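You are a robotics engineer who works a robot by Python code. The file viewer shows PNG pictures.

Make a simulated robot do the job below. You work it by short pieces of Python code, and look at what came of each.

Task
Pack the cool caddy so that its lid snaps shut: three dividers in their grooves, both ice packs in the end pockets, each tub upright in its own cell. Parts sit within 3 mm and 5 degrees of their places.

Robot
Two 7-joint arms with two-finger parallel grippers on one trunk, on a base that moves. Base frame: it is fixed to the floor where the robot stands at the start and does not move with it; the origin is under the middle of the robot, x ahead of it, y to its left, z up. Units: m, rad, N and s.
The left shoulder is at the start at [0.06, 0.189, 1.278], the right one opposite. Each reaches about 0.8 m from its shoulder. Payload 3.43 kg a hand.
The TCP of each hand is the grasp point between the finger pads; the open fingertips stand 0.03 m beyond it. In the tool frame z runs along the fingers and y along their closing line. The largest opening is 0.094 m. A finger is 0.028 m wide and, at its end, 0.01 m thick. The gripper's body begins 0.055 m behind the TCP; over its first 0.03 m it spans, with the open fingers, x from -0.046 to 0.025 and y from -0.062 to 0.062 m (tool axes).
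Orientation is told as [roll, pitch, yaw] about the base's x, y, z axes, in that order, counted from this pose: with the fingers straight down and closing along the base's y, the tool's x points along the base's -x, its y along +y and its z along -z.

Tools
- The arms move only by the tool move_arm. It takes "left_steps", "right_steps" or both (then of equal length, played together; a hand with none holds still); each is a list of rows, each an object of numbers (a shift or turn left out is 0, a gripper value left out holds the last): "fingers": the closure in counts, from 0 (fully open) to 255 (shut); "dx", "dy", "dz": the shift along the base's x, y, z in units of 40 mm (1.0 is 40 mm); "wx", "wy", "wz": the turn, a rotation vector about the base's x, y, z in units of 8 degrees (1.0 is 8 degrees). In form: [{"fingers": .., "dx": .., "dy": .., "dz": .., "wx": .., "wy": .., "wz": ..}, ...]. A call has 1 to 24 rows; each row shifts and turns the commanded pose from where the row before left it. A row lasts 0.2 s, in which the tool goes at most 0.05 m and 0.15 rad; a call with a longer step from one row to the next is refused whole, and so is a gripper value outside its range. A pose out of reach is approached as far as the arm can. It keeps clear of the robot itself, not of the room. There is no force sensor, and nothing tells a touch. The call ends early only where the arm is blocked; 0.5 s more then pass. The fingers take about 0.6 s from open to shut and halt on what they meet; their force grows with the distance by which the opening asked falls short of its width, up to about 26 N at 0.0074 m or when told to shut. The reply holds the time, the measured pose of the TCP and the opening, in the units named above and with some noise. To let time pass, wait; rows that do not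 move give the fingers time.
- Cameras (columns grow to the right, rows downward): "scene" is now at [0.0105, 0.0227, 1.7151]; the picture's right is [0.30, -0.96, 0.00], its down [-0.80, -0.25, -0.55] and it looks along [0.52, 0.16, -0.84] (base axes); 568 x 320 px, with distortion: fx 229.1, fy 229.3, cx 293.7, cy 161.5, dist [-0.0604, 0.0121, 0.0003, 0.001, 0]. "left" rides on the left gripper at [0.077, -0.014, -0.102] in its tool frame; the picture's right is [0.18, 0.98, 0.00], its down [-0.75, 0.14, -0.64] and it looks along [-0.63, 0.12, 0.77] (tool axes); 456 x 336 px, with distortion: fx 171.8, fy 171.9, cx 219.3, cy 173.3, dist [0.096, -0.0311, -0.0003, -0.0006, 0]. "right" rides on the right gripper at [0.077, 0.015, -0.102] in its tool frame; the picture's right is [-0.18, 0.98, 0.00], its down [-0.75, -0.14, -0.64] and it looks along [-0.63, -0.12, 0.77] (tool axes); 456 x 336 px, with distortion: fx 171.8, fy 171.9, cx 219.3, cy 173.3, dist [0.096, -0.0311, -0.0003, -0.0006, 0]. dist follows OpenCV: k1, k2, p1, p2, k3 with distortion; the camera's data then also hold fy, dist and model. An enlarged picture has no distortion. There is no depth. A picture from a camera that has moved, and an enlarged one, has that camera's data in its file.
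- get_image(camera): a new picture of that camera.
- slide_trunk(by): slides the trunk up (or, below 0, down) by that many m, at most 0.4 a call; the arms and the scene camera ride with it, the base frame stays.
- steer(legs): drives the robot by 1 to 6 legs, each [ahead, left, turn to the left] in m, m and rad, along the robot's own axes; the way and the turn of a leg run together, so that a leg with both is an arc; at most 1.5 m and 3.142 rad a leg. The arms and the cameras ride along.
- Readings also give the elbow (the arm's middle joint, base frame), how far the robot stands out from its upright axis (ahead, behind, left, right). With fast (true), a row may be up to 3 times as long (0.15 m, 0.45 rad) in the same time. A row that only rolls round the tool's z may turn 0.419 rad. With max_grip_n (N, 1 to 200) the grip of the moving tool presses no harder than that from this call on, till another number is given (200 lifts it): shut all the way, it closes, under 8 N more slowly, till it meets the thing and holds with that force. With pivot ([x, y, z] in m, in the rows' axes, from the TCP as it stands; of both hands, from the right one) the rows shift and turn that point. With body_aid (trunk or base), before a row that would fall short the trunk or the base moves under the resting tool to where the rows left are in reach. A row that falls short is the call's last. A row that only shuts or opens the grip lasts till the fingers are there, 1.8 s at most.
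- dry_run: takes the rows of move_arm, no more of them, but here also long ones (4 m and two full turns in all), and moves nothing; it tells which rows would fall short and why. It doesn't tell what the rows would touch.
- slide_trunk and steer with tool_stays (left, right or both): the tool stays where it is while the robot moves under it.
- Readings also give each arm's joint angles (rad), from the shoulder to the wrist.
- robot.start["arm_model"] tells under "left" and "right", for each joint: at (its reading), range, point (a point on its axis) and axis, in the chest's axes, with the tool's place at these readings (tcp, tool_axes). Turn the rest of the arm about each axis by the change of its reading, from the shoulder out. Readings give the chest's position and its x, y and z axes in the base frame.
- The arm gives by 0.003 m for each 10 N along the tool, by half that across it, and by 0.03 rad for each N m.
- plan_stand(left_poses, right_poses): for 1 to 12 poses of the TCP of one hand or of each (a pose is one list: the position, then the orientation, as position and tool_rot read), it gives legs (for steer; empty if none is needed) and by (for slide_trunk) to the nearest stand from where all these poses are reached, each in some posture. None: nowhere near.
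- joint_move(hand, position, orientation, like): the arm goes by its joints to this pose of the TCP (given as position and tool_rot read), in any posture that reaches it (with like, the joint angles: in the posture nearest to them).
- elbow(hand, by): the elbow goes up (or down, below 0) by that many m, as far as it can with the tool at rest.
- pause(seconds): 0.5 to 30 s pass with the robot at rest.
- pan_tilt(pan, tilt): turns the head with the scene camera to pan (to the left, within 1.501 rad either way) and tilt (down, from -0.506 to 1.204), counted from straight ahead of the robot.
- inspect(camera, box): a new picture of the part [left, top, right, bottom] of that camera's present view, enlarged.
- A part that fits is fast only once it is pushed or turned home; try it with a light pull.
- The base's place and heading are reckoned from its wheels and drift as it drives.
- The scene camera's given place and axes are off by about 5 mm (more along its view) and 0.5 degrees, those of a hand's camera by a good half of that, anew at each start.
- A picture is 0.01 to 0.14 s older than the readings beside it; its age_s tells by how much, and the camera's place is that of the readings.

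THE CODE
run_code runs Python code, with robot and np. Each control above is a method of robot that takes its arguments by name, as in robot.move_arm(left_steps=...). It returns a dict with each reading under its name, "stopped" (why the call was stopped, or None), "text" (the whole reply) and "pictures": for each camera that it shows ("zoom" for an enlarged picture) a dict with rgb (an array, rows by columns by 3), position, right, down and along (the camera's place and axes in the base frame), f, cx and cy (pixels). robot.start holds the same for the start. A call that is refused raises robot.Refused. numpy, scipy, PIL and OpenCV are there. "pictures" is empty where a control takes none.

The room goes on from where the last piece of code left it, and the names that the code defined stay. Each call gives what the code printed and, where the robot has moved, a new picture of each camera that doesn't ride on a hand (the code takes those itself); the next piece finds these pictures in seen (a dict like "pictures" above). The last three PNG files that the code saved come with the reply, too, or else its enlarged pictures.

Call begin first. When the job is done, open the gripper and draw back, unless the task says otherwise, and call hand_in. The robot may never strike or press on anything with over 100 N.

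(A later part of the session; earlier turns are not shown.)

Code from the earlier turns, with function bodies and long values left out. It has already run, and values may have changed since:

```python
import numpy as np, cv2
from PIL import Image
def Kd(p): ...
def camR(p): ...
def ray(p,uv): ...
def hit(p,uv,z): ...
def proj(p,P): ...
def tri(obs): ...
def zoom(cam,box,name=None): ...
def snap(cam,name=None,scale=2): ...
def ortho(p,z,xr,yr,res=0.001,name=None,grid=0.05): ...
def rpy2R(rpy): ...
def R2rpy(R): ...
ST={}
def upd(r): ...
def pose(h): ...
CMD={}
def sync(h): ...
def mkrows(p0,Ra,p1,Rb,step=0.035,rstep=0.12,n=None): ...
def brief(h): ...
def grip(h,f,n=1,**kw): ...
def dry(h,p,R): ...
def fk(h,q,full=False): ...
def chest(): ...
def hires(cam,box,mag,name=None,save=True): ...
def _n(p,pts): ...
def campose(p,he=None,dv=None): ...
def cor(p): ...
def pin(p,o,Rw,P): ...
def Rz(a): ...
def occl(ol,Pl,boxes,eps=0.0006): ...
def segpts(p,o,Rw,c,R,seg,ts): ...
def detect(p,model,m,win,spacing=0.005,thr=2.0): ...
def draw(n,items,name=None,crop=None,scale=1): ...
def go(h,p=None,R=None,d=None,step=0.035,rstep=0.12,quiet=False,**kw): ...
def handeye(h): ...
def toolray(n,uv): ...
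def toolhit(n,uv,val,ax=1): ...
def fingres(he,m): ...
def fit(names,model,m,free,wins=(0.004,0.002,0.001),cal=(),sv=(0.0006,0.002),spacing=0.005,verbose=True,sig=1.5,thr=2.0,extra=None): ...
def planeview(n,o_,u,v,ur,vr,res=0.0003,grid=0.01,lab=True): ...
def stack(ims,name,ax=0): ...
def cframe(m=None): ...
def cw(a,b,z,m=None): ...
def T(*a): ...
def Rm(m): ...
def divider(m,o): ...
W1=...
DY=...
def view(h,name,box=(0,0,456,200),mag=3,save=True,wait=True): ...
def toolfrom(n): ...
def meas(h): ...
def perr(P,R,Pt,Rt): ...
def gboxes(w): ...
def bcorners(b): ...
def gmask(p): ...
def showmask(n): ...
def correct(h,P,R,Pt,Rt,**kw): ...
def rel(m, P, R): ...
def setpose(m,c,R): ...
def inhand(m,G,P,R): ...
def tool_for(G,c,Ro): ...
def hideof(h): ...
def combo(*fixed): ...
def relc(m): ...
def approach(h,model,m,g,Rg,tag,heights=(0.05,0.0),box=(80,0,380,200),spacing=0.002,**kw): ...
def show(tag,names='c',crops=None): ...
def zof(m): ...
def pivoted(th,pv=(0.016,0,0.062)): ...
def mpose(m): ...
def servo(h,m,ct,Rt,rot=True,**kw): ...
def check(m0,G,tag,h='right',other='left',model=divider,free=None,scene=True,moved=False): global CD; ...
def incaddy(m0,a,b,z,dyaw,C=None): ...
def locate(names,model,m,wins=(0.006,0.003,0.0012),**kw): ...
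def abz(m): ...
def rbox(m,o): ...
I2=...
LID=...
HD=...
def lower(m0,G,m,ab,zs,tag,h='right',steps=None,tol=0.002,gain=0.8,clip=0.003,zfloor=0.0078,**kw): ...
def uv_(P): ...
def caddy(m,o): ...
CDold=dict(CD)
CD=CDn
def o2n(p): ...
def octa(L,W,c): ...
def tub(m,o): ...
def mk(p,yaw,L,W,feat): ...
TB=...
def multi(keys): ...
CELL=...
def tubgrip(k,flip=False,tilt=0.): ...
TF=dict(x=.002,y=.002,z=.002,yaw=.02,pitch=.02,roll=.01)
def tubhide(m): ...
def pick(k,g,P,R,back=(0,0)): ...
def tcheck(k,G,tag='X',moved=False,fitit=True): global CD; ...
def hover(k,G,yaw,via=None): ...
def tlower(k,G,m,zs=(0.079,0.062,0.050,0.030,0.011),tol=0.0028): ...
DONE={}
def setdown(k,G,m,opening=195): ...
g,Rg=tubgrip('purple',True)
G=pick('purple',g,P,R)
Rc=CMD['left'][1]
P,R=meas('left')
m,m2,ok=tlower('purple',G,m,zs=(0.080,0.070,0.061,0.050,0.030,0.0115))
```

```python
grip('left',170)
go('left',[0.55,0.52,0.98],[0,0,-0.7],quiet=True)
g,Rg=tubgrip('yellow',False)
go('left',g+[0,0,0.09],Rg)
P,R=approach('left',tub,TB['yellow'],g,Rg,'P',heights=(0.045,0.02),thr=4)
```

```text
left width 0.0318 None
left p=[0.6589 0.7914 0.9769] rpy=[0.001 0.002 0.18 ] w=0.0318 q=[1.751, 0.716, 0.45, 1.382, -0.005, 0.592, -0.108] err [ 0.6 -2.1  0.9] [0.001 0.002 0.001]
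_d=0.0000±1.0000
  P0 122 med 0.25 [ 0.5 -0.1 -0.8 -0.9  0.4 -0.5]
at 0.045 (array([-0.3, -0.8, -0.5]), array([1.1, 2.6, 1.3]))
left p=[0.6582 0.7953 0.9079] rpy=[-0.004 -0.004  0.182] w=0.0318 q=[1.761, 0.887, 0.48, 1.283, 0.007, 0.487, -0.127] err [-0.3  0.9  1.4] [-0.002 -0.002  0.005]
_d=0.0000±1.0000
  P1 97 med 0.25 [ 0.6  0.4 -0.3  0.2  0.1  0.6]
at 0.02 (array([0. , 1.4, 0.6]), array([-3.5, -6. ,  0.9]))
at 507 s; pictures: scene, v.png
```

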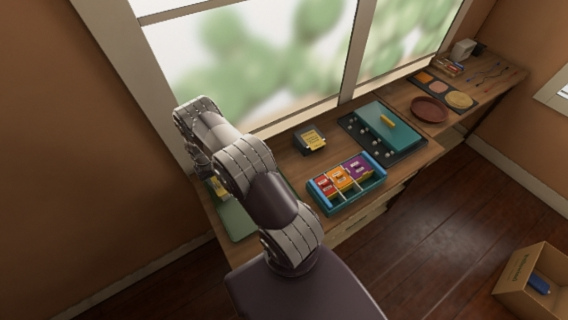

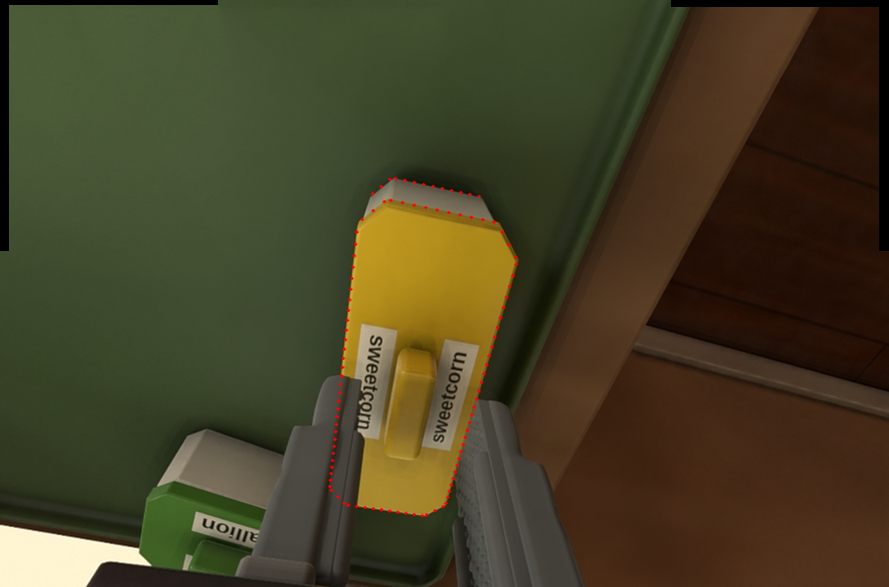

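```python
G=pick('yellow',g,P,R)
hover('yellow',G,CD['yaw']-np.pi/2,via=[0.52,0.50,0.985])
m,m2=tcheck('yellow',G,moved=True)
draw('X',[(tub,m2),(caddy,CD)],name='v',crop=(250,0,1050,600));
m,m2,ok=tlower('yellow',G,m,zs=(0.080,0.070,0.061,0.050,0.030,0.0115))
if ok: setdown('yellow',G,m,opening=206)
else: draw('X',[(tub,dict(m2,bottom=False))],name='v1',crop=(300,100,1000,600));
```

```text
left p=[0.6581 0.7937 0.8864] rpy=[-0.004 -0.004  0.182] w=0.0318 q=[1.756, 0.946, 0.485, 1.246, 0.009, 0.461, -0.124] err [-0.4  0.7  0.5] [-0.002 -0.002  0.005]
left width 0.0113 None
x=0.6587±0.0001, y=0.7919±0.0004, z=0.8974±0.0004, yaw=0.1778±0.0050, pitch=-0.0052±0.0033, roll=0.0057±0.0072
  P2 75 med 0.07 [0. 0. 0. 0. 0. 0.]
(array([-0.0001, -0.    ,  0.0804]), array([[-1.    , -0.0022,  0.0016],
       [-0.0022,  1.    , -0.0091],
       [-0.0016, -0.0091, -1.    ]]))
left p=[0.4028 0.2149 0.9625] rpy=[-0.009  0.001 -1.476] w=0.0113 q=[0.257, 0.862, 0.391, 1.208, 0.016, 0.682, -0.283] err [-0.8 -0.5  1.8] [-0.001 -0.     0.003]
caddy [0.4457 0.2945 0.0889]
pred a=-50.5 b=-75.8 z=85.0 mm; dyaw=5.3 pitch=-0.3 roll=-1.0 mrad tool-cmd (array([-0.6, -0.8,  1.5]), array([-0.4,  0.9,  4.8])) dv [ 0.2  0.1 -0.6  0.5  1.   0.3]
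fit  a=-50.4 b=-75.6 z=85.9 mm; dyaw=4.1 pitch=-1.4 roll=-0.6 mrad
pred a=-50.6 b=-74.5 z=79.7 mm; dyaw=4.7 pitch=-1.8 roll=-0.9 mrad tool-cmd (array([-1. ,  0.1,  1.2]), array([-1.9,  0.7,  4.2])) dv [-0.1 -0.2  0.7  0.1 -0.1 -0.1]
fit  a=-50.4 b=-74.3 z=80.6 mm; dyaw=3.9 pitch=-2.7 roll=-0.3 mrad
pred a=-49.8 b=-74.5 z=70.6 mm; dyaw=5.1 pitch=-0.4 roll=-0.6 mrad tool-cmd (array([-0.6,  0.7,  1.9]), array([-0.5,  0.6,  4.6])) dv [ 0.6 -0.2 -0.  -0.3 -0.7  1.1]
fit  a=-49.7 b=-74.3 z=71.6 mm; dyaw=4.2 pitch=-1.3 roll=-0.4 mrad
pred a=-50.4 b=-75.9 z=60.3 mm; dyaw=5.4 pitch=-1.2 roll=-2.9 mrad tool-cmd (array([-0.6,  0. ,  1.2]), array([-1.5,  2.8,  4.9])) dv [-0.3 -0.4  0.   0.5  1.2 -1.3]
fit  a=-50.3 b=-75.7 z=61.3 mm; dyaw=4.8 pitch=-2.5 roll=-2.6 mrad
pred a=-49.7 b=-75.5 z=50.1 mm; dyaw=5.4 pitch=-0.9 roll=-2.3 mrad tool-cmd (array([-0.1,  0. ,  1.3]), array([-1.2,  2.2,  4.9])) dv [ 0.5  0.3 -0.5  1.6  0.2 -0.1]
fit  a=-49.7 b=-75.1 z=51.1 mm; dyaw=4.3 pitch=0.1 roll=-3.0 mrad
pred a=-51.0 b=-74.7 z=29.6 mm; dyaw=5.3 pitch=-0.3 roll=-0.2 mrad tool-cmd (array([-1.2,  0.5,  0.9]), array([-0.3,  0.2,  4.9])) dv [ 0.3  0.3 -0.1  0.9  0.5  0.5]
fit  a=-50.9 b=-75.7 z=30.3 mm; dyaw=6.9 pitch=6.3 roll=-1.5 mrad
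pred a=-49.6 b=-75.3 z=11.2 mm; dyaw=4.8 pitch=-1.2 roll=-2.6 mrad tool-cmd (array([-0.2,  0.6,  0.7]), array([-1.4,  2.5,  4.3])) dv [-0.   0.4  0.4  0.8  0.9  0.2]
fit  a=-49.5 b=-76.3 z=11.5 mm; dyaw=5.0 pitch=6.5 roll=-4.2 mrad
pred a=-50.4 b=-75.8 z=9.5 mm; dyaw=4.8 pitch=-3.7 roll=0.1 mrad tool-cmd (array([-1. ,  0.2,  2.3]), array([-3.7, -0.4,  4.3])) dv [-0.1 -0.1 -0.6 -0.4  2.6  0.7]
fit  a=-50.2 b=-77.0 z=9.3 mm; dyaw=5.1 pitch=3.4 roll=-1.6 mrad
left width 0.0184 None
yellow placed a=-50.8 b=-76.7 z=8.3 mm; dyaw=-0.9 pitch=0.0 roll=0.0 mrad target (-0.0502, -0.0753)
at 538 s; pictures: scene, v.png, v0.png
```

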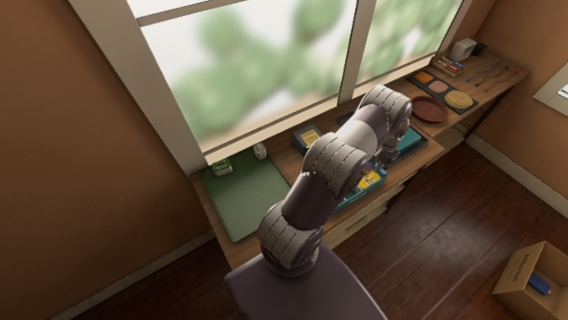

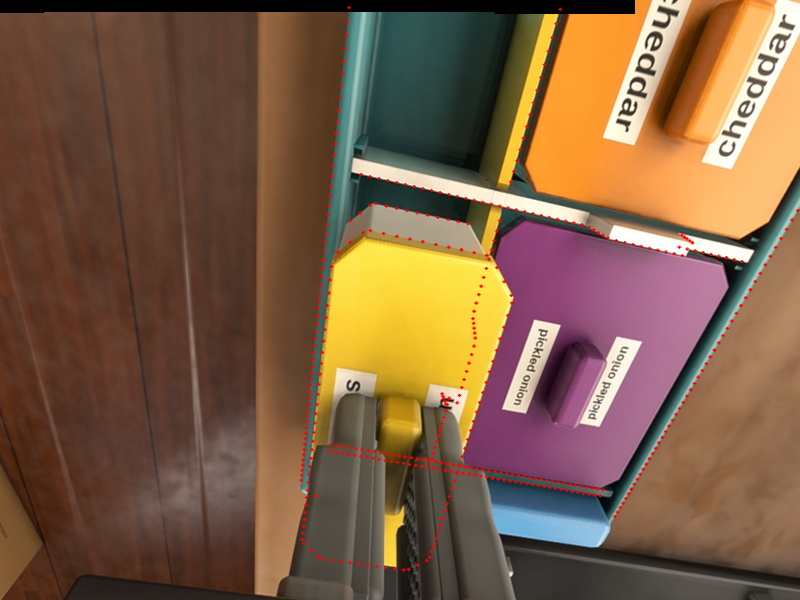

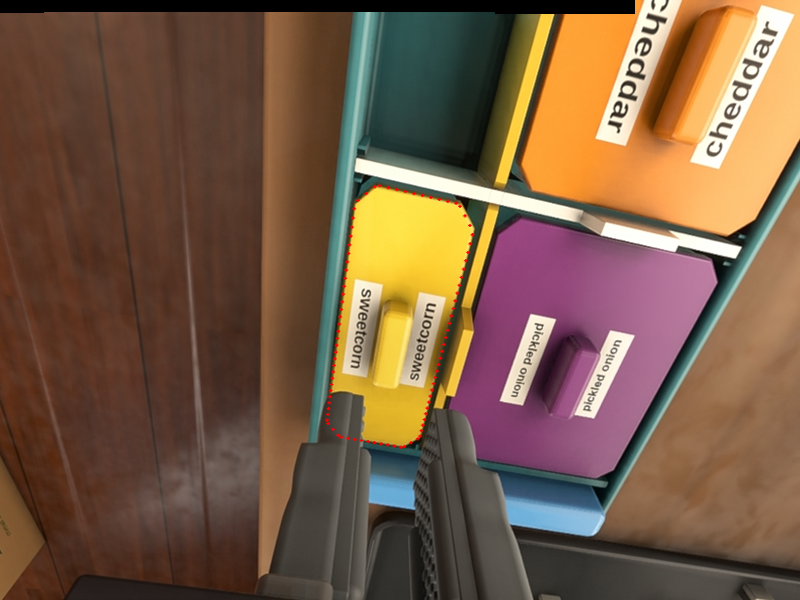

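```python
Rc=CMD['left'][1]
r=upd(robot.slide_trunk(by=0.03));P,R=meas('left');CMD['left']=(P,Rc);print(ST['chest position'])
grip('left',175)
g,Rg=tubgrip('green',True)
go('left',[0.58,0.55,0.98],Rg,quiet=True)
go('left',g+[-0.06,-0.01,0.07],Rg)
dry('left',g+[0,0,0.045],Rg);dry('left',g,Rg)
g2,Rg2=tubgrip('grey',False);dry('left',g2+[0,0,0.045],Rg2);dry('left',g2,Rg2)
view('left','Y1');
```

```text
[0.0385, 0.6999, 1.2666]
left width 0.0296 None
left p=[0.696  0.7403 0.9539] rpy=[-0.003 -0.005 -1.625] w=0.0296 q=[1.623, 0.93, 0.407, 1.213, 0.005, 0.595, -1.792] err [-0.4 -1.7 -2.1] [-0.005  0.003 -0.002]
every row is in reach
every row is in reach
every row is in reach
every row is in reach
at 545 s; pictures: scene, Y1.png
```

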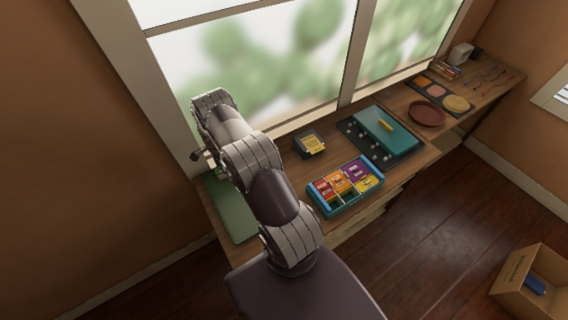

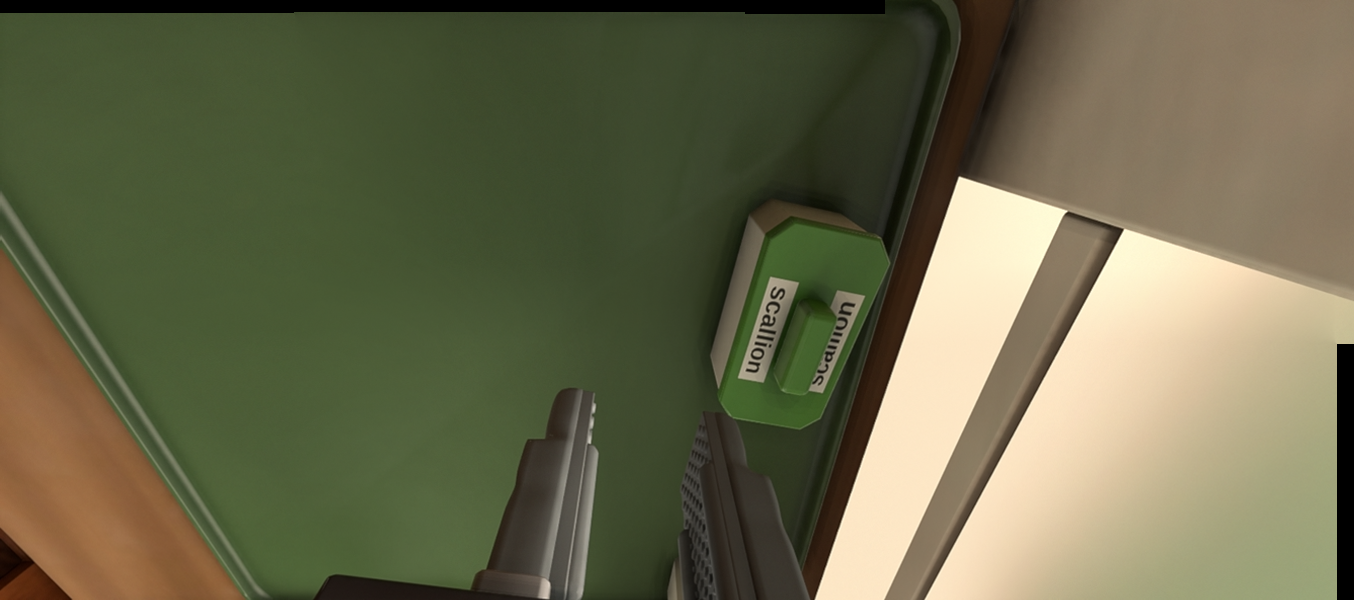

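```python
P,R=approach('left',tub,TB['green'],g,Rg,'P',heights=(0.04,0.02),thr=4)
G=pick('green',g,P,R,back=(-0.03,-0.005))
hover('green',G,CD['yaw']+np.pi/2,via=[0.55,0.52,0.985])
m,m2=tcheck('green',G,moved=True)
draw('X',[(tub,m2),(caddy,CD)],name='v',crop=(250,0,1050,600));
```

```text
_d=0.0000±1.0000
  P0 98 med 0.26 [-0.4 -0.3  0.2  0.4  0.8  0.2]
at 0.04 (array([ 1. , -2.1, -1.7]), array([-4.9,  5.8, -1.5]))
left p=[0.7557 0.751  0.9072] rpy=[ 0.006  0.    -1.616] w=0.0296 q=[1.627, 1.299, 0.23, 0.833, 0.002, 0.773, -1.784] err [ 0.3 -3.1 -0.5] [-0.005 -0.     0.005]
_d=0.0000±1.0000
  P1 74 med 0.29 [-0.  -0.8  0.1 -0.3  0.1 -0. ]
at 0.02 (array([-0.5, -0.1,  1.4]), array([-2. , -6.3,  6.8]))
left p=[0.7554 0.7519 0.8869] rpy=[ 0.005  0.002 -1.616] w=0.0296 q=[1.627, 1.375, 0.215, 0.777, 0.002, 0.768, -1.784] err [-0.5 -2.3  0.7] [-0.003  0.001  0.005]
left width 0.0114 None
x=0.7238±0.0004, y=0.7469±0.0002, z=0.8948±0.0006, yaw=1.5205±0.0078, pitch=0.0060±0.0037, roll=-0.0019±0.0072
  P2 53 med 0.03 [0. 0. 0. 0. 0. 0.]
(array([-0.0004, -0.0004,  0.0803]), array([[ 1.    ,  0.0058,  0.0054],
       [ 0.0058, -1.    ,  0.0007],
       [ 0.0054, -0.0007, -1.    ]]))
left p=[0.3933 0.3121 0.9604] rpy=[ 0.002  0.004 -1.476] w=0.0113 q=[0.316, 0.658, 0.602, 1.529, -0.01, 0.356, -0.321] err [-0.5 -2.9 -0.2] [-0.001 -0.001  0.   ]
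caddy [0.4456 0.295  0.0892]
pred a=-51.5 b=23.5 z=83.5 mm; dyaw=2.5 pitch=0.3 roll=-1.4 mrad tool-cmd (array([-1.4, -1.2,  0. ]), array([-0.2, -1.4,  2.8])) dv [ 0.  -0.2 -0.6 -0.3  0.6 -0.2]
fit  a=-51.3 b=23.6 z=83.7 mm; dyaw=3.8 pitch=-1.0 roll=-2.4 mrad
at 561 s; pictures: scene, v.png
```

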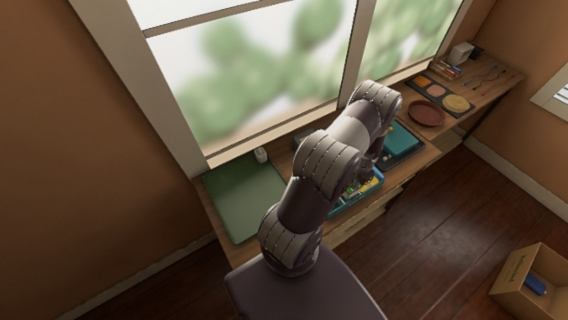

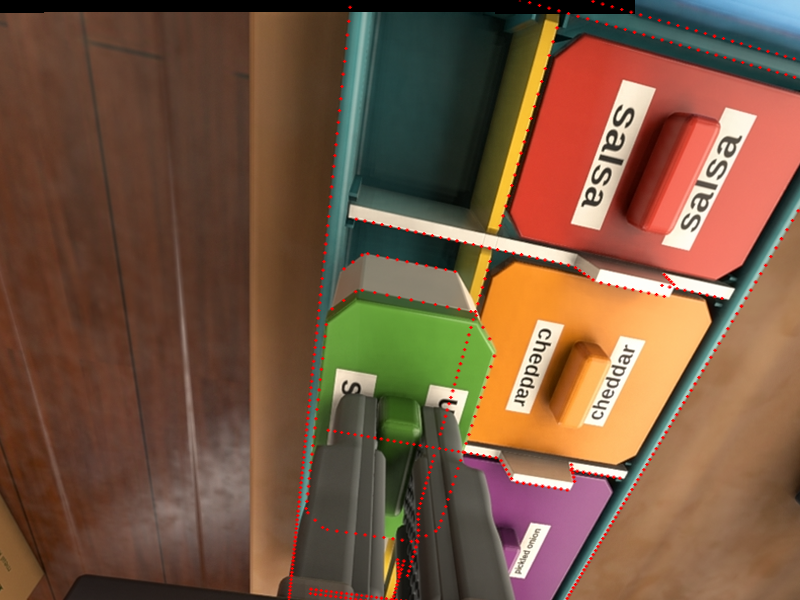

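```python
m,m2,ok=tlower('green',G,m,zs=(0.070,0.061,0.050,0.030,0.0115))
if ok:
    setdown('green',G,m,opening=203)
    grip('left',175)
    g,Rg=tubgrip('grey',False)
    go('left',[0.58,0.50,0.98],[0,0,-0.5],quiet=True)
    go('left',g+[-0.05,0.005,0.07],Rg)
    P,R=approach('left',tub,TB['grey'],g,Rg,'P',heights=(0.04,0.02),thr=4)
else: draw('X',[(tub,dict(m2,bottom=False))],name='v1',crop=(300,100,1000,600));
```

```text
pred a=-50.1 b=24.8 z=69.7 mm; dyaw=2.3 pitch=1.2 roll=-2.8 mrad tool-cmd (array([-1.1, -0.9, -0.3]), array([-1. , -2.9,  2.5])) dv [ 0.4 -0.2 -0.5  0.4  0.2 -0. ]
fit  a=-49.9 b=25.0 z=70.1 mm; dyaw=4.1 pitch=0.6 roll=-5.4 mrad
pred a=-50.0 b=25.3 z=61.5 mm; dyaw=2.6 pitch=-0.3 roll=-1.3 mrad tool-cmd (array([-0.8, -0.7,  0.2]), array([ 0.4, -1.3,  2.9])) dv [ 0.  -0.  -0.9 -0.5  1.1 -0.2]
fit  a=-49.9 b=25.5 z=61.9 mm; dyaw=4.1 pitch=-1.4 roll=-3.9 mrad
pred a=-49.8 b=25.0 z=49.3 mm; dyaw=2.2 pitch=0.2 roll=-2.0 mrad tool-cmd (array([-0.5, -0.7, -0.5]), array([ 0. , -2. ,  2.5])) dv [-0.4  0.5  0.5  0.3  0.3  1. ]
fit  a=-49.7 b=25.4 z=49.6 mm; dyaw=2.6 pitch=-4.9 roll=-1.9 mrad
pred a=-50.8 b=24.3 z=29.6 mm; dyaw=2.2 pitch=0.9 roll=-1.6 mrad tool-cmd (array([-1.2, -1.4, -1. ]), array([-0.7, -1.7,  2.4])) dv [-0.   0.7 -0.2  1.2  0.4  1.3]
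fit  a=-50.8 b=24.5 z=29.7 mm; dyaw=4.3 pitch=-3.3 roll=-1.4 mrad
pred a=-49.8 b=25.6 z=11.5 mm; dyaw=2.0 pitch=1.5 roll=-1.8 mrad tool-cmd (array([-0.8, -0.6, -0.9]), array([-1.3, -1.9,  2.3])) dv [ 0.7 -0.7 -0.6 -0.7  0.7 -0.7]
fit  a=-49.7 b=25.5 z=11.6 mm; dyaw=0.8 pitch=-4.1 roll=-1.7 mrad
pred a=-49.8 b=25.0 z=9.0 mm; dyaw=1.5 pitch=2.7 roll=0.5 mrad tool-cmd (array([-0.4, -0.7,  0.3]), array([-2.8,  0.3,  1.7])) dv [-0.1 -0.8  0.5 -0.8 -0.2 -0.4]
fit  a=-49.6 b=24.7 z=8.8 mm; dyaw=0.6 pitch=-3.6 roll=0.9 mrad
left width 0.0191 None
green placed a=-49.5 b=23.7 z=8.6 mm; dyaw=3.7 pitch=0.0 roll=0.0 mrad target (-0.0502, 0.025)
left width 0.0293 None
left p=[0.7137 0.569  0.953 ] rpy=[0.001 0.    0.007] w=0.0293 q=[1.265, 0.997, 0.379, 1.098, -0.002, 0.668, 0.202] err [-2.5 -1.  -3. ] [ 0.001  0.    -0.001]
_d=0.0000±1.0000
  P0 56 med 0.47 [ 0.3 -0.2 -0.7 -0.6 -0.2 -0.2]
at 0.04 (array([-1.1, -1.1, -2.8]), array([-0.3, -0.9, -1.3]))
left p=[0.7669 0.5648 0.9077] rpy=[0.001 0.    0.007] w=0.0293 q=[1.274, 1.379, 0.185, 0.721, -0.002, 0.857, 0.192] err [-0.4 -1.3 -1.1] [ 0.001 -0.001 -0.002]
_d=0.0000±1.0000
  P1 49 med 0.48 [ 0.4 -0.7 -0.8 -1.6 -0.4 -0.6]
at 0.02 (array([ 0.1, -0.6,  0.9]), array([ 0.4, -1.7, -2.4]))
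at 585 s; pictures: scene, v0.png, v.png
```

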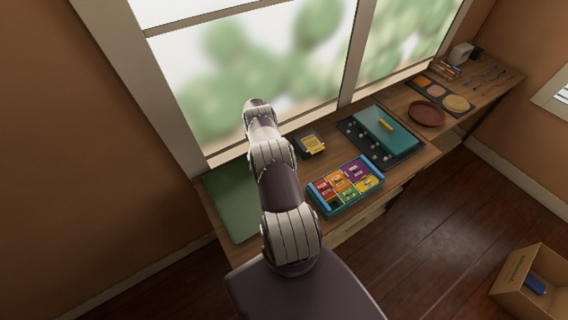

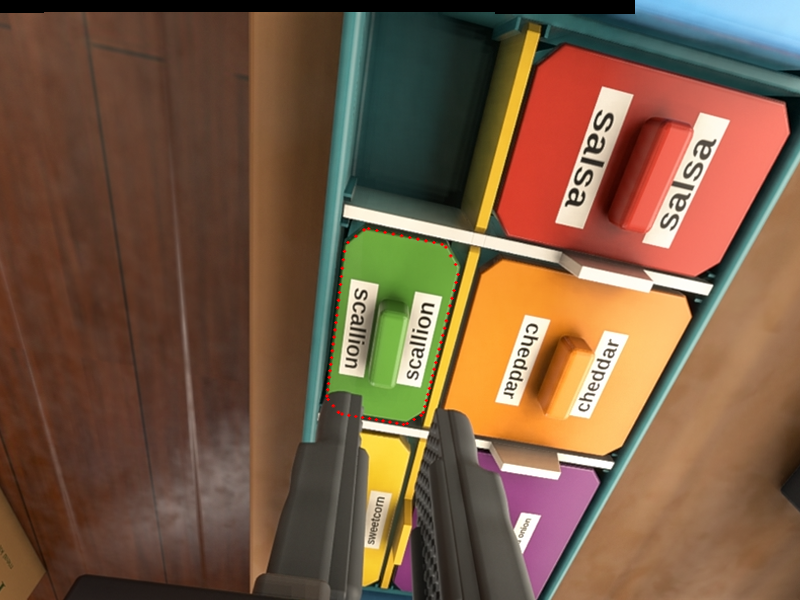

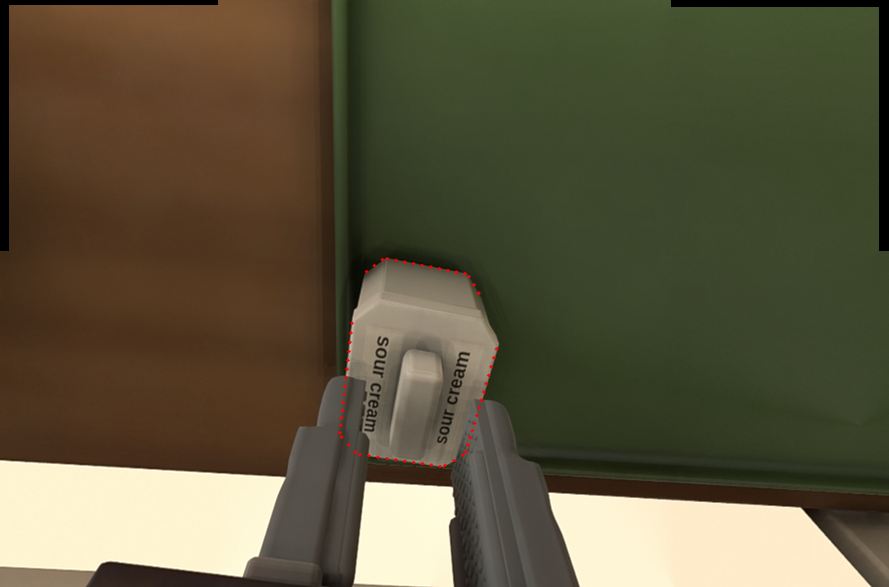

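```python
TF0=TF;TF=dict(x=.0008,y=.0008,z=.0008,yaw=.008,pitch=.005,roll=.005)
G=pick('grey',g,P,R,back=(-0.035,0.006))
go('left',[0.56,0.55,1.02],[0,0,-0.7],quiet=True,step=0.03)
Rc=CMD['left'][1]
r=upd(robot.slide_trunk(by=-0.10,tool_stays='left'));print(r['stopped'],brief('left'));P,R=meas('left');CMD['left']=(P,Rc);print(ST['chest position'])
hover('grey',G,CD['yaw']-np.pi/2)
m,m2=tcheck('grey',G,moved=True)
draw('X',[(tub,m2),(caddy,CD)],name='v',crop=(400,150,900,550),scale=2);
```

```text
left p=[0.767  0.5657 0.8873] rpy=[0.001 0.    0.007] w=0.0293 q=[1.278, 1.457, 0.161, 0.663, -0.002, 0.859, 0.19] err [-0.2 -0.9 -0.6] [ 0.001 -0.001 -0.002]
left width 0.0114 None
x=0.7305±0.0002, y=0.5721±0.0002, z=0.8968±0.0006, yaw=0.0053±0.0069, pitch=0.0002±0.0050, roll=0.0007±0.0043
  P2 34 med 0.47 [0. 0. 0. 0. 0. 0.]
(array([ 0.0004, -0.0004,  0.0814]), array([[-1.    , -0.0002,  0.0008],
       [-0.0002,  1.    ,  0.0013],
       [-0.0008,  0.0013, -1.    ]]))
None left p=[0.5601 0.5475 1.0186] rpy=[ 0.002 -0.001 -0.701] w=0.0114 q=[1.121, 0.18, 0.541, 1.798, 0.002, 0.62, -0.363]
[0.0392, 0.7017, 1.1717]
left p=[0.3868 0.39   0.9624] rpy=[ 0.003 -0.003 -1.476] w=0.0114 q=[0.4, 0.201, 0.661, 1.876, -0.002, 0.398, -0.417] err [-0.2 -0.1  0.7] [-0.004 -0.002  0.005]
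caddy [0.4454 0.2942 0.0902]
pred a=-51.0 b=100.8 z=84.2 mm; dyaw=4.0 pitch=-4.9 roll=1.6 mrad tool-cmd (array([-1.4, -0.1,  0.7]), array([-4.7, -2. ,  5.1])) dv [ 0.1  0.3  0.4  0.7 -0.9 -0. ]
fit  a=-50.9 b=101.0 z=84.7 mm; dyaw=4.2 pitch=-4.8 roll=1.9 mrad
at 599 s; pictures: scene, v.png
```

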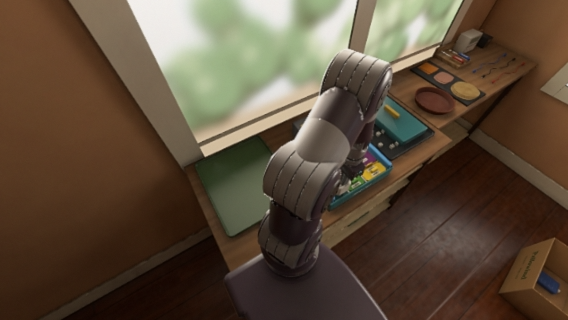

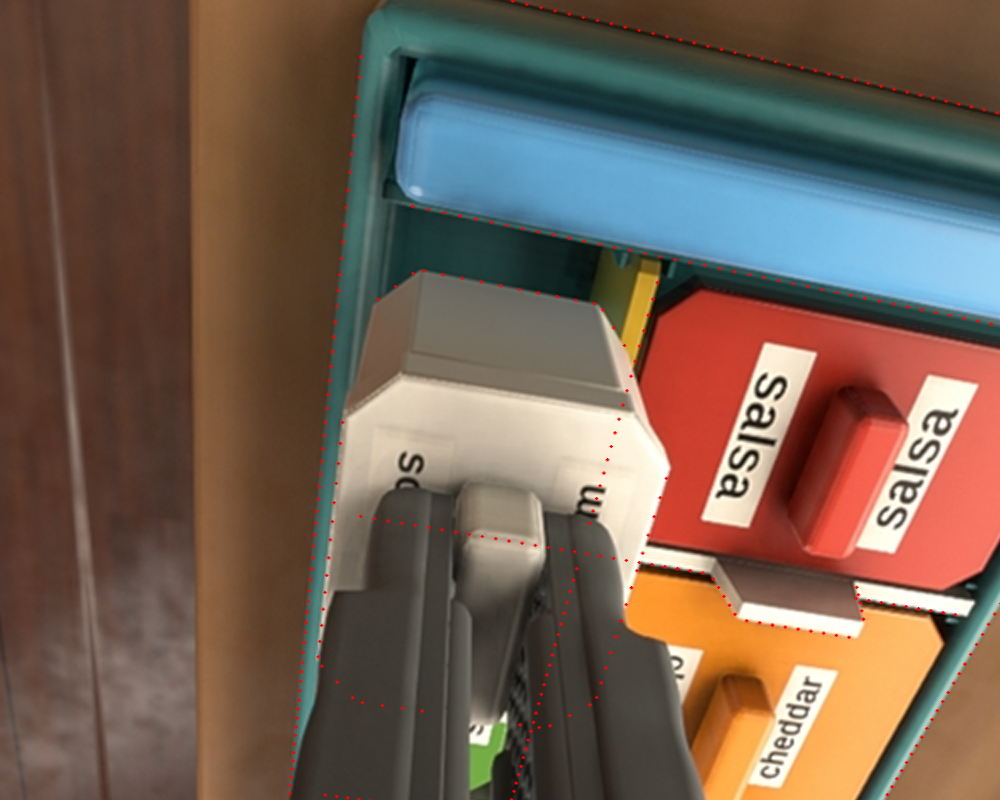

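```python
m,m2,ok=tlower('grey',G,m,zs=(0.070,0.061,0.050,0.030,0.0115))
if ok:
    setdown('grey',G,m,opening=203)
    go('left',d=[0,0,0.02],quiet=True);grip('left',0)
    go('left',[0.45,0.30,1.0],[0,0,-1.48],quiet=True);view('left','Z1',save=False)
    go('left',[0.45,0.32,1.0],[0,0,-0.7],quiet=True);view('left','Z2',save=False)
    go('left',[0.45,0.31,1.0],[0,0,0.09],quiet=True);view('left','Z3')
    go('left',[0.46,0.30,1.0],[0,0,0.9],quiet=True);view('left','Z4',save=False)
    go('left',[0.45,0.36,1.0],[0,0,1.66],quiet=True);view('left','Z5',save=False)
else: draw('X',[(tub,dict(m2,bottom=False))],name='v1',crop=(300,100,1000,600));
```

```text
pred a=-50.7 b=100.6 z=69.8 mm; dyaw=3.2 pitch=-6.0 roll=0.6 mrad tool-cmd (array([-1.7,  0. ,  0.6]), array([-6. , -1.1,  4.2])) dv [-0.3 -0.4 -0.1 -0.5  1.1  0.4]
fit  a=-50.7 b=100.8 z=70.4 mm; dyaw=3.2 pitch=-5.9 roll=1.0 mrad
pred a=-49.5 b=100.6 z=62.0 mm; dyaw=3.4 pitch=-3.1 roll=-0.2 mrad tool-cmd (array([-0.8,  0. ,  1.6]), array([-3.1, -0. ,  4.4])) dv [ 0.2 -0.4 -1.  -0.5  1.1  1. ]
fit  a=-49.4 b=100.8 z=62.5 mm; dyaw=3.4 pitch=-2.9 roll=0.1 mrad
pred a=-49.9 b=100.6 z=49.6 mm; dyaw=4.1 pitch=-4.2 roll=0.5 mrad tool-cmd (array([-0.7,  0.2,  1.2]), array([-4.1, -0.9,  5.1])) dv [-1.   0.   0.6 -0.1  1.5 -0.5]
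fit  a=-49.9 b=100.6 z=50.3 mm; dyaw=3.9 pitch=-3.9 roll=0.8 mrad
pred a=-50.1 b=101.7 z=29.7 mm; dyaw=2.6 pitch=-4.5 roll=0.0 mrad tool-cmd (array([-0.8,  1.5,  1. ]), array([-4.5, -0.4,  3.6])) dv [-0.7 -0.4 -0.6 -0.4  2.6  0.9]
fit  a=-50.0 b=101.7 z=30.6 mm; dyaw=2.3 pitch=-4.1 roll=0.3 mrad
pred a=-50.4 b=100.6 z=11.3 mm; dyaw=3.8 pitch=-3.9 roll=0.2 mrad tool-cmd (array([-1. ,  1.4,  0.7]), array([-3.9, -0.6,  4.8])) dv [-0.1 -0.5 -0.5 -0.5  0.9 -0.3]
fit  a=-50.2 b=100.6 z=11.6 mm; dyaw=2.9 pitch=-3.8 roll=0.2 mrad
pred a=-49.5 b=100.5 z=8.6 mm; dyaw=4.2 pitch=-2.5 roll=-1.8 mrad tool-cmd (array([-0. ,  1.3,  1.5]), array([-2.6,  1.6,  5.2])) dv [-1.2 -0.2 -0.2  0.   2.5 -0.4]
fit  a=-49.2 b=100.5 z=8.4 mm; dyaw=2.6 pitch=-2.6 roll=-2.5 mrad
left width 0.0191 None
grey placed a=-49.1 b=100.3 z=8.7 mm; dyaw=0.2 pitch=0.0 roll=0.0 mrad target (-0.0502, 0.1004)
left width 0.0941 None
at 627 s; pictures: scene, v0.png, Z3.png
```

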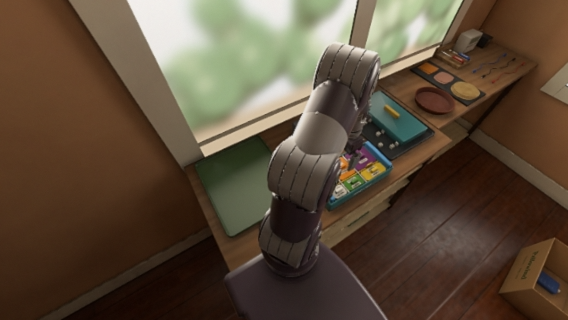

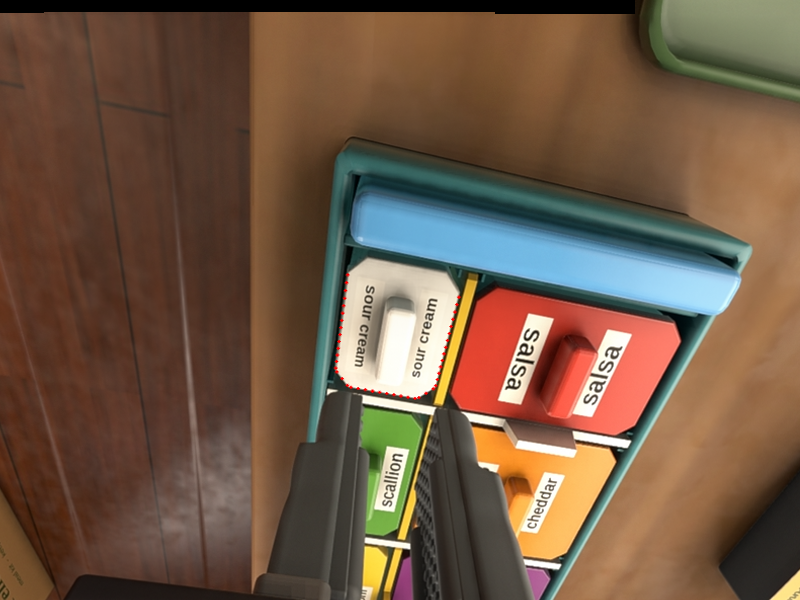

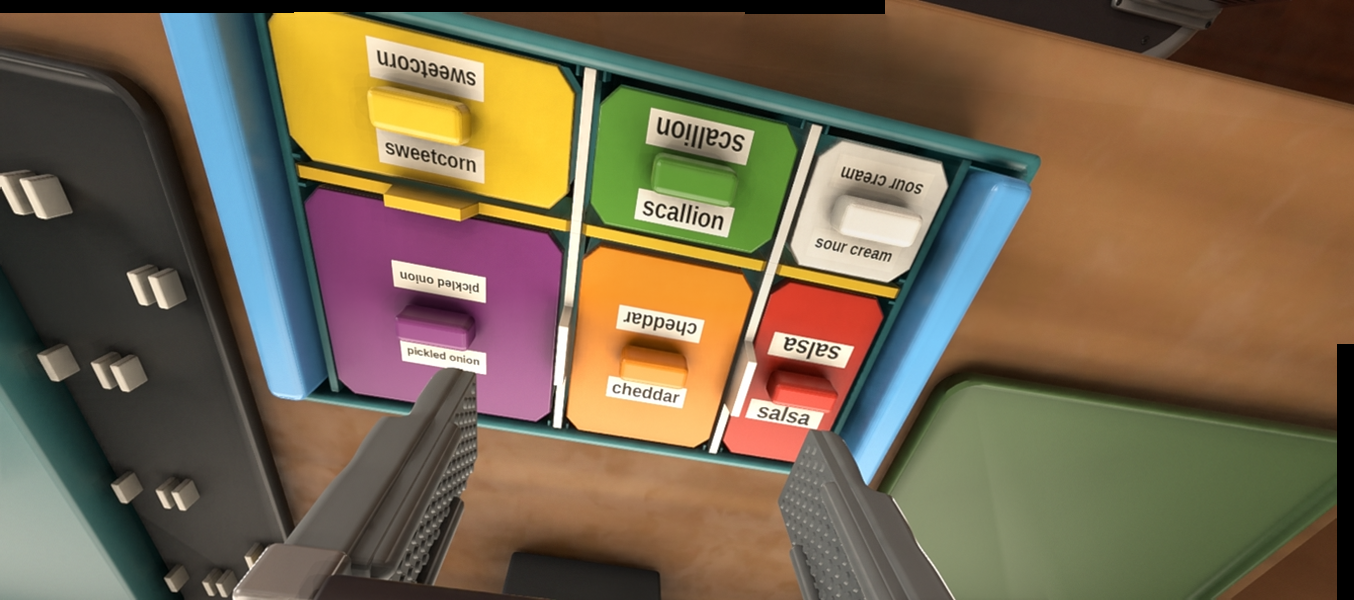

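```python
ZV=['Z1','Z2','Z3','Z4','Z5']
CD=fit(ZV,caddy,CD,dict(x=.002,y=.002,yaw=.005),wins=(0.005,0.002,0.001))
for k in TB:
    t=fit(ZV,tub,dict(DONE[k],bottom=False,feat=DONE[k]['feat']),dict(x=.002,y=.002,z=.002,yaw=.02,pitch=.02,roll=.02),wins=(0.002,0.001),sv=None,spacing=0.004,thr=4,verbose=False);print(k,relc(t),CELL[k])
for s_ in(1,-1):
    t=fit(ZV,rbox,incaddy(dict(I2,bottom=False),0,s_*0.1444,0.0078,0),dict(x=.002,y=.002,z=.002,yaw=.02,pitch=.02,roll=.005),wins=(0.002,0.001),sv=None,spacing=0.004,thr=4,verbose=False);print('ice',relc(t))
def divtop(m,o):
    c,R,segs,b=divider(m,o);return c,R,[a[:5]+(bool(a[5] and a[0][2]>0.049 and a[1][2]>0.049),) for a in segs],b
for nm,t in(('long',incaddy(DY,CD['ga'],0,0.0078,np.pi/2)),('w1',incaddy(W1,0,-0.018,0.0078,0)),('w2',incaddy(W1,0,0.0684,0.0078,0))):
    t=fit(ZV,divtop,t,dict(x=.002,y=.002,z=.002,yaw=.02,pitch=.02),wins=(0.002,0.001),sv=None,spacing=0.003,thr=4,verbose=False);print(nm,relc(t))
Image.new('RGB',(8,8)).save('n.png')
```

```text
x=0.4457±0.0003, y=0.2939±0.0003, yaw=0.0886±0.0009
  Z1 206 med 0.24 [-0.3 -0.7 -0.  -0.5  1.3 -0.2]
  Z2 263 med 0.03 [ 0.1  0.3  0.1  0.5  0.3 -0.6]
  Z3 276 med 0.25 [ 0.  -0.1  0.4 -0.9  0.6  0.7]
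  Z4 228 med 0.01 [-0.  -0.   0.9 -1.1  0.1 -0.3]
  Z5 211 med 0.24 [ 0.2  0.6  0.3  0.8 -0.1  0.2]
purple a=27.2 b=-75.4 z=9.0 mm; dyaw=1.4 pitch=-6.2 roll=-4.7 mrad (0.0273, -0.0753)
orange a=28.2 b=25.2 z=9.1 mm; dyaw=4.2 pitch=-7.5 roll=-10.2 mrad (0.0273, 0.025)
red a=27.2 b=99.5 z=9.1 mm; dyaw=-0.3 pitch=-2.8 roll=-3.4 mrad (0.0273, 0.1004)
yellow a=-50.8 b=-75.9 z=9.0 mm; dyaw=-1.2 pitch=1.9 roll=-0.9 mrad (-0.0502, -0.0753)
green a=-49.4 b=25.2 z=8.7 mm; dyaw=3.9 pitch=2.0 roll=-2.2 mrad (-0.0502, 0.025)
grey a=-49.1 b=101.0 z=8.8 mm; dyaw=5.4 pitch=9.2 roll=2.9 mrad (-0.0502, 0.1004)
ice a=-0.1 b=144.3 z=8.0 mm; dyaw=3.5 pitch=-3.3 roll=0.4 mrad
ice a=-0.7 b=-144.5 z=7.9 mm; dyaw=1.4 pitch=-0.9 roll=0.1 mrad
long a=-23.0 b=0.4 z=7.6 mm; dyaw=-1.8 pitch=2.1 roll=0.0 mrad
w1 a=-0.6 b=-18.2 z=7.6 mm; dyaw=0.2 pitch=1.1 roll=0.0 mrad
w2 a=0.2 b=68.2 z=7.7 mm; dyaw=0.2 pitch=0.3 roll=0.0 mrad
at 627 s; pictures: n.png
```

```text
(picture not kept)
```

```python
go('left',[0.44,0.37,1.02],[0,0,0.1],quiet=True);go('left',[0.42,0.39,1.03],[0,0,-1.46])
r=upd(robot.steer(legs=[[0,-0.125,0],[0,0,1.57],[0,-0.53,0]]));print(r['text']);sync('left');sync('right')
upd(robot.pan_tilt(pan=0.05,tilt=0.95))
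grip('right',0)
go('right',[0.40,0.20,1.02],[0,0,0.11]);view('right','A1',save=False)
CDn=fit(['A1'],caddy,dict(CD),dict(x=.03,y=.03,yaw=.05),wins=(0.02,0.008,0.003,0.001),sv=None)
draw('A1',[(caddy,CDn)],name='v');
```

```text
left p=[0.4219 0.3906 1.0289] rpy=[-0.001 -0.005 -1.469] w=0.0941 q=[0.494, 0.119, 0.545, 1.852, 0.007, 0.625, -0.51] err [ 1.9  0.6 -1.1] [-0.005  0.    -0.009]
time: 640.9
left_position: [0.2866, 0.5397, 1.0281]
left_tool_rot: [-0.003, -0.004, 0.107]
left_gripper_width: 0.0941
left_joint angles: [0.496, 0.12, 0.545, 1.852, 0.007, 0.623, -0.506]
left_elbow: [0.1285, 0.4327, 1.432]
right_position: [0.2841, -0.1977, 1.019]
right_tool_rot: [0.001, 0.002, 0.109]
right_gripper_width: 0.0331
right_joint angles: [0.752, 0.009, 0.618, 1.979, 0.0, 0.541, -0.75]
right_elbow: [0.1518, -0.0991, 1.4386]
trunk travel left (down, up): [-0.744, 0.246]
robot x, y, heading: [-0.0283, 0.1569, 0.11]
stands out: [0.406, 0.25, 0.409, 0.441]
chest position: [-0.0267, 0.1564, 1.1711]
chest axes: [[0.9939, 0.1106, -0.0008], [-0.1107, 0.9939, -0.0008], [0.0007, 0.0008, 1.0]]
head pan, tilt: [1.002, 0.949]
right width 0.0941 None
right p=[0.4017 0.1994 1.0189] rpy=[0.    0.    0.109] w=0.0941 q=[-0.461, 0.386, 0.466, 1.531, 0.0, 0.759, 0.461] err [ 1.7 -0.6 -1.1] [ 0.     0.    -0.001]
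x=0.4496±0.0001, y=0.2931±0.0001, yaw=0.0956±0.0008
  A1 321 med 0.29 [0. 0. 0. 0. 0. 0.]
at 647 s; pictures: scene, v.png
```

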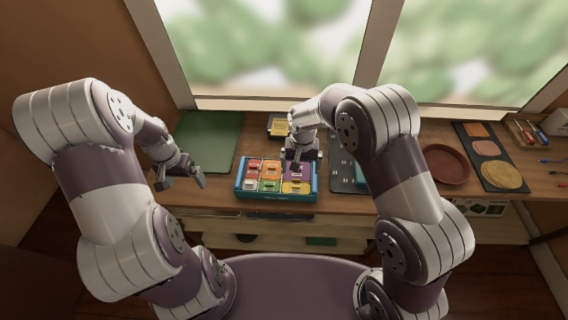

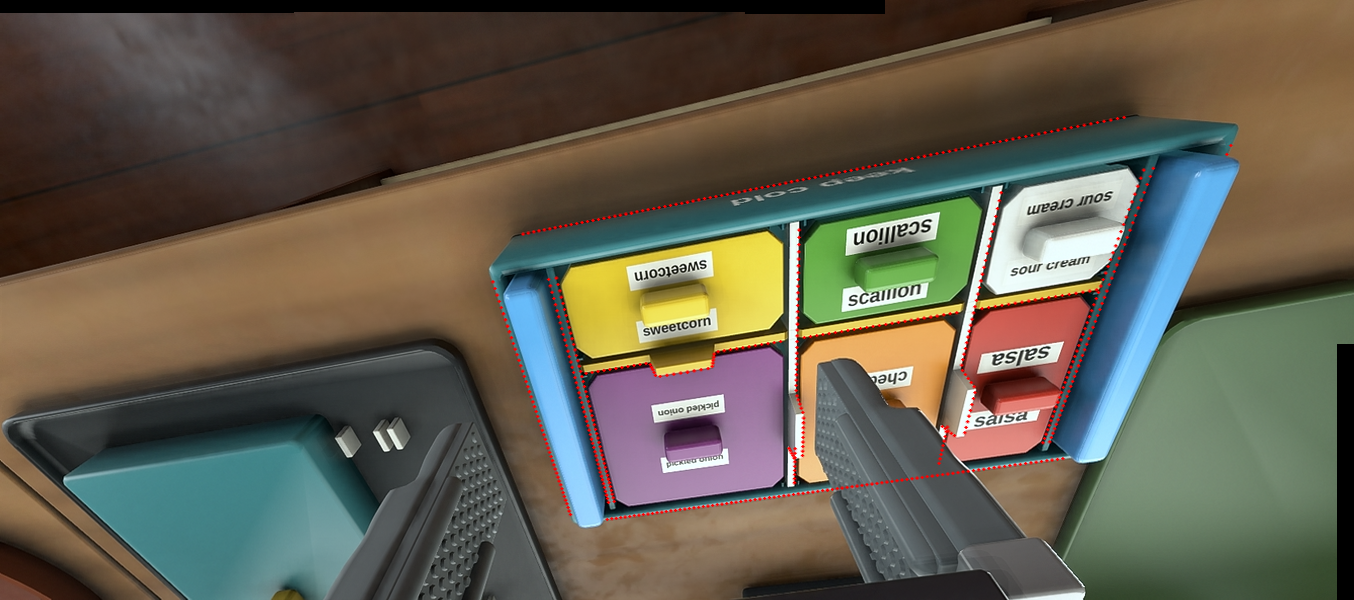

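```python
go('right',[0.33,0.15,1.02],quiet=True)
r=upd(robot.steer(legs=[[0.13,0,0]]));print(r['text']);sync('left');sync('right')
go('right',[0.44,0.27,1.0],[0,0,0.11],quiet=True);view('right','A1',save=False)
go('right',[0.46,0.24,1.0],[0,0,0.9],quiet=True);view('right','A2',save=False)
go('right',[0.46,0.22,1.0],[0,0,1.66],quiet=True);view('right','A3',save=False)
CD=fit(['A1','A2','A3'],caddy,CDn,dict(x=.03,y=.03,yaw=.05),wins=(0.012,0.005),sv=None,verbose=False)
CD=fit(['A1','A2','A3'],caddy,CD,dict(x=.03,y=.03,yaw=.05,z0=.001),wins=(0.003,0.001))
q=o2n((LID['x'],LID['y']));dy_=CD['yaw']-CDold['yaw']
LID.update(x=q[0],y=q[1],yaw=LID['yaw']+dy_)
go('right',[0.60,-0.05,1.0],[0,0,1.0],quiet=True)
go('right',[0.62,-0.15,0.99],[0,0,1.66],quiet=True);view('right','A4',save=False)
go('right',[0.56,-0.08,0.99],[0,0,0.1],quiet=True);view('right','A5',save=False)
go('right',[0.63,0.02,0.98],[0,0,-1.3],quiet=True);view('right','A6',save=False)
LID['bottom']=True
LID=fit(['A4','A5','A6'],rbox,LID,dict(x=.005,y=.005,z=.001,yaw=.03,L=.001,T=.001,H=.002,r=.001),wins=(0.006,0.002,0.001),spacing=0.005,thr=3)
HD.update(x=LID['x'],y=LID['y'],yaw=LID['yaw'],z=LID['z']+LID['H'])
HD=fit(['A4','A5','A6'],rbox,HD,dict(x=.005,y=.005,yaw=.03,L=.001,T=.001,H=.002),wins=(0.003,0.001),spacing=0.003,thr=3,sv=None)
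draw('A5',[(rbox,LID),(rbox,HD)],name='v');draw('A6',[(rbox,LID),(rbox,HD)],name='v1');
```

```text
time: 649.6
left_position: [0.4171, 0.5546, 1.0271]
left_tool_rot: [-0.003, -0.002, 0.106]
left_gripper_width: 0.0941
left_joint angles: [0.496, 0.12, 0.545, 1.85, 0.007, 0.623, -0.506]
left_elbow: [0.2604, 0.4488, 1.4326]
right_position: [0.4636, 0.1644, 1.0185]
right_tool_rot: [0.002, 0.004, 0.107]
right_gripper_width: 0.0941
right_joint angles: [-0.442, 0.12, 0.576, 1.847, 0.003, 0.597, 0.442]
right_elbow: [0.3086, 0.0716, 1.4282]
trunk travel left (down, up): [-0.744, 0.246]
robot x, y, heading: [0.1021, 0.1688, 0.11]
stands out: [0.413, 0.26, 0.409, 0.275]
chest position: [0.1054, 0.1724, 1.1712]
chest axes: [[0.994, 0.109, -0.0022], [-0.109, 0.994, -0.0008], [0.0021, 0.0011, 1.0]]
head pan, tilt: [0.051, 0.949]
x=0.4514±0.0004, y=0.2944±0.0004, yaw=0.0925±0.0013, z0=0.7969±0.0004
  A1 212 med 0.25 [ 0.3 -0.6 -0.1 -2.8  0.3 -0.3]
  A2 253 med 0.24 [-0.5  0.7  0.5  1.3  1.8  0.2]
  A3 207 med 0.15 [ 0.2 -0.1 -0.5  0.1  0.5  0. ]
x=0.6508±0.0005, y=-0.0897±0.0005, z=0.8034±0.0008, yaw=0.0964±0.0013, L=0.3295±0.0007, T=0.1721±0.0005, H=0.0378±0.0010, r=0.0047±0.0009
  A4 152 med 0.01 [-0.1  0.1  0.2  0.5  0.4  0.8]
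  A5 133 med 0.2 [ 0.1  0.3  0.1  0.8  0.7 -0.4]
  A6 81 med 0.06 [ 0.1 -0.4  0.2 -0.9 -0.3  0.4]
x=0.6507±0.0002, y=-0.0898±0.0001, yaw=0.0959±0.0040, L=0.0896±0.0004, T=0.0179±0.0003, H=0.0233±0.0003
  A4 36 med 0.03 [-0.1  0.1  0.2  0.5  0.4  0.8]
  A5 36 med 0.02 [ 0.1  0.3  0.1  0.8  0.7 -0.4]
  A6 38 med 0.03 [ 0.1 -0.4  0.2 -0.9 -0.3  0.4]
at 667 s; pictures: scene, v.png, v1.png
```

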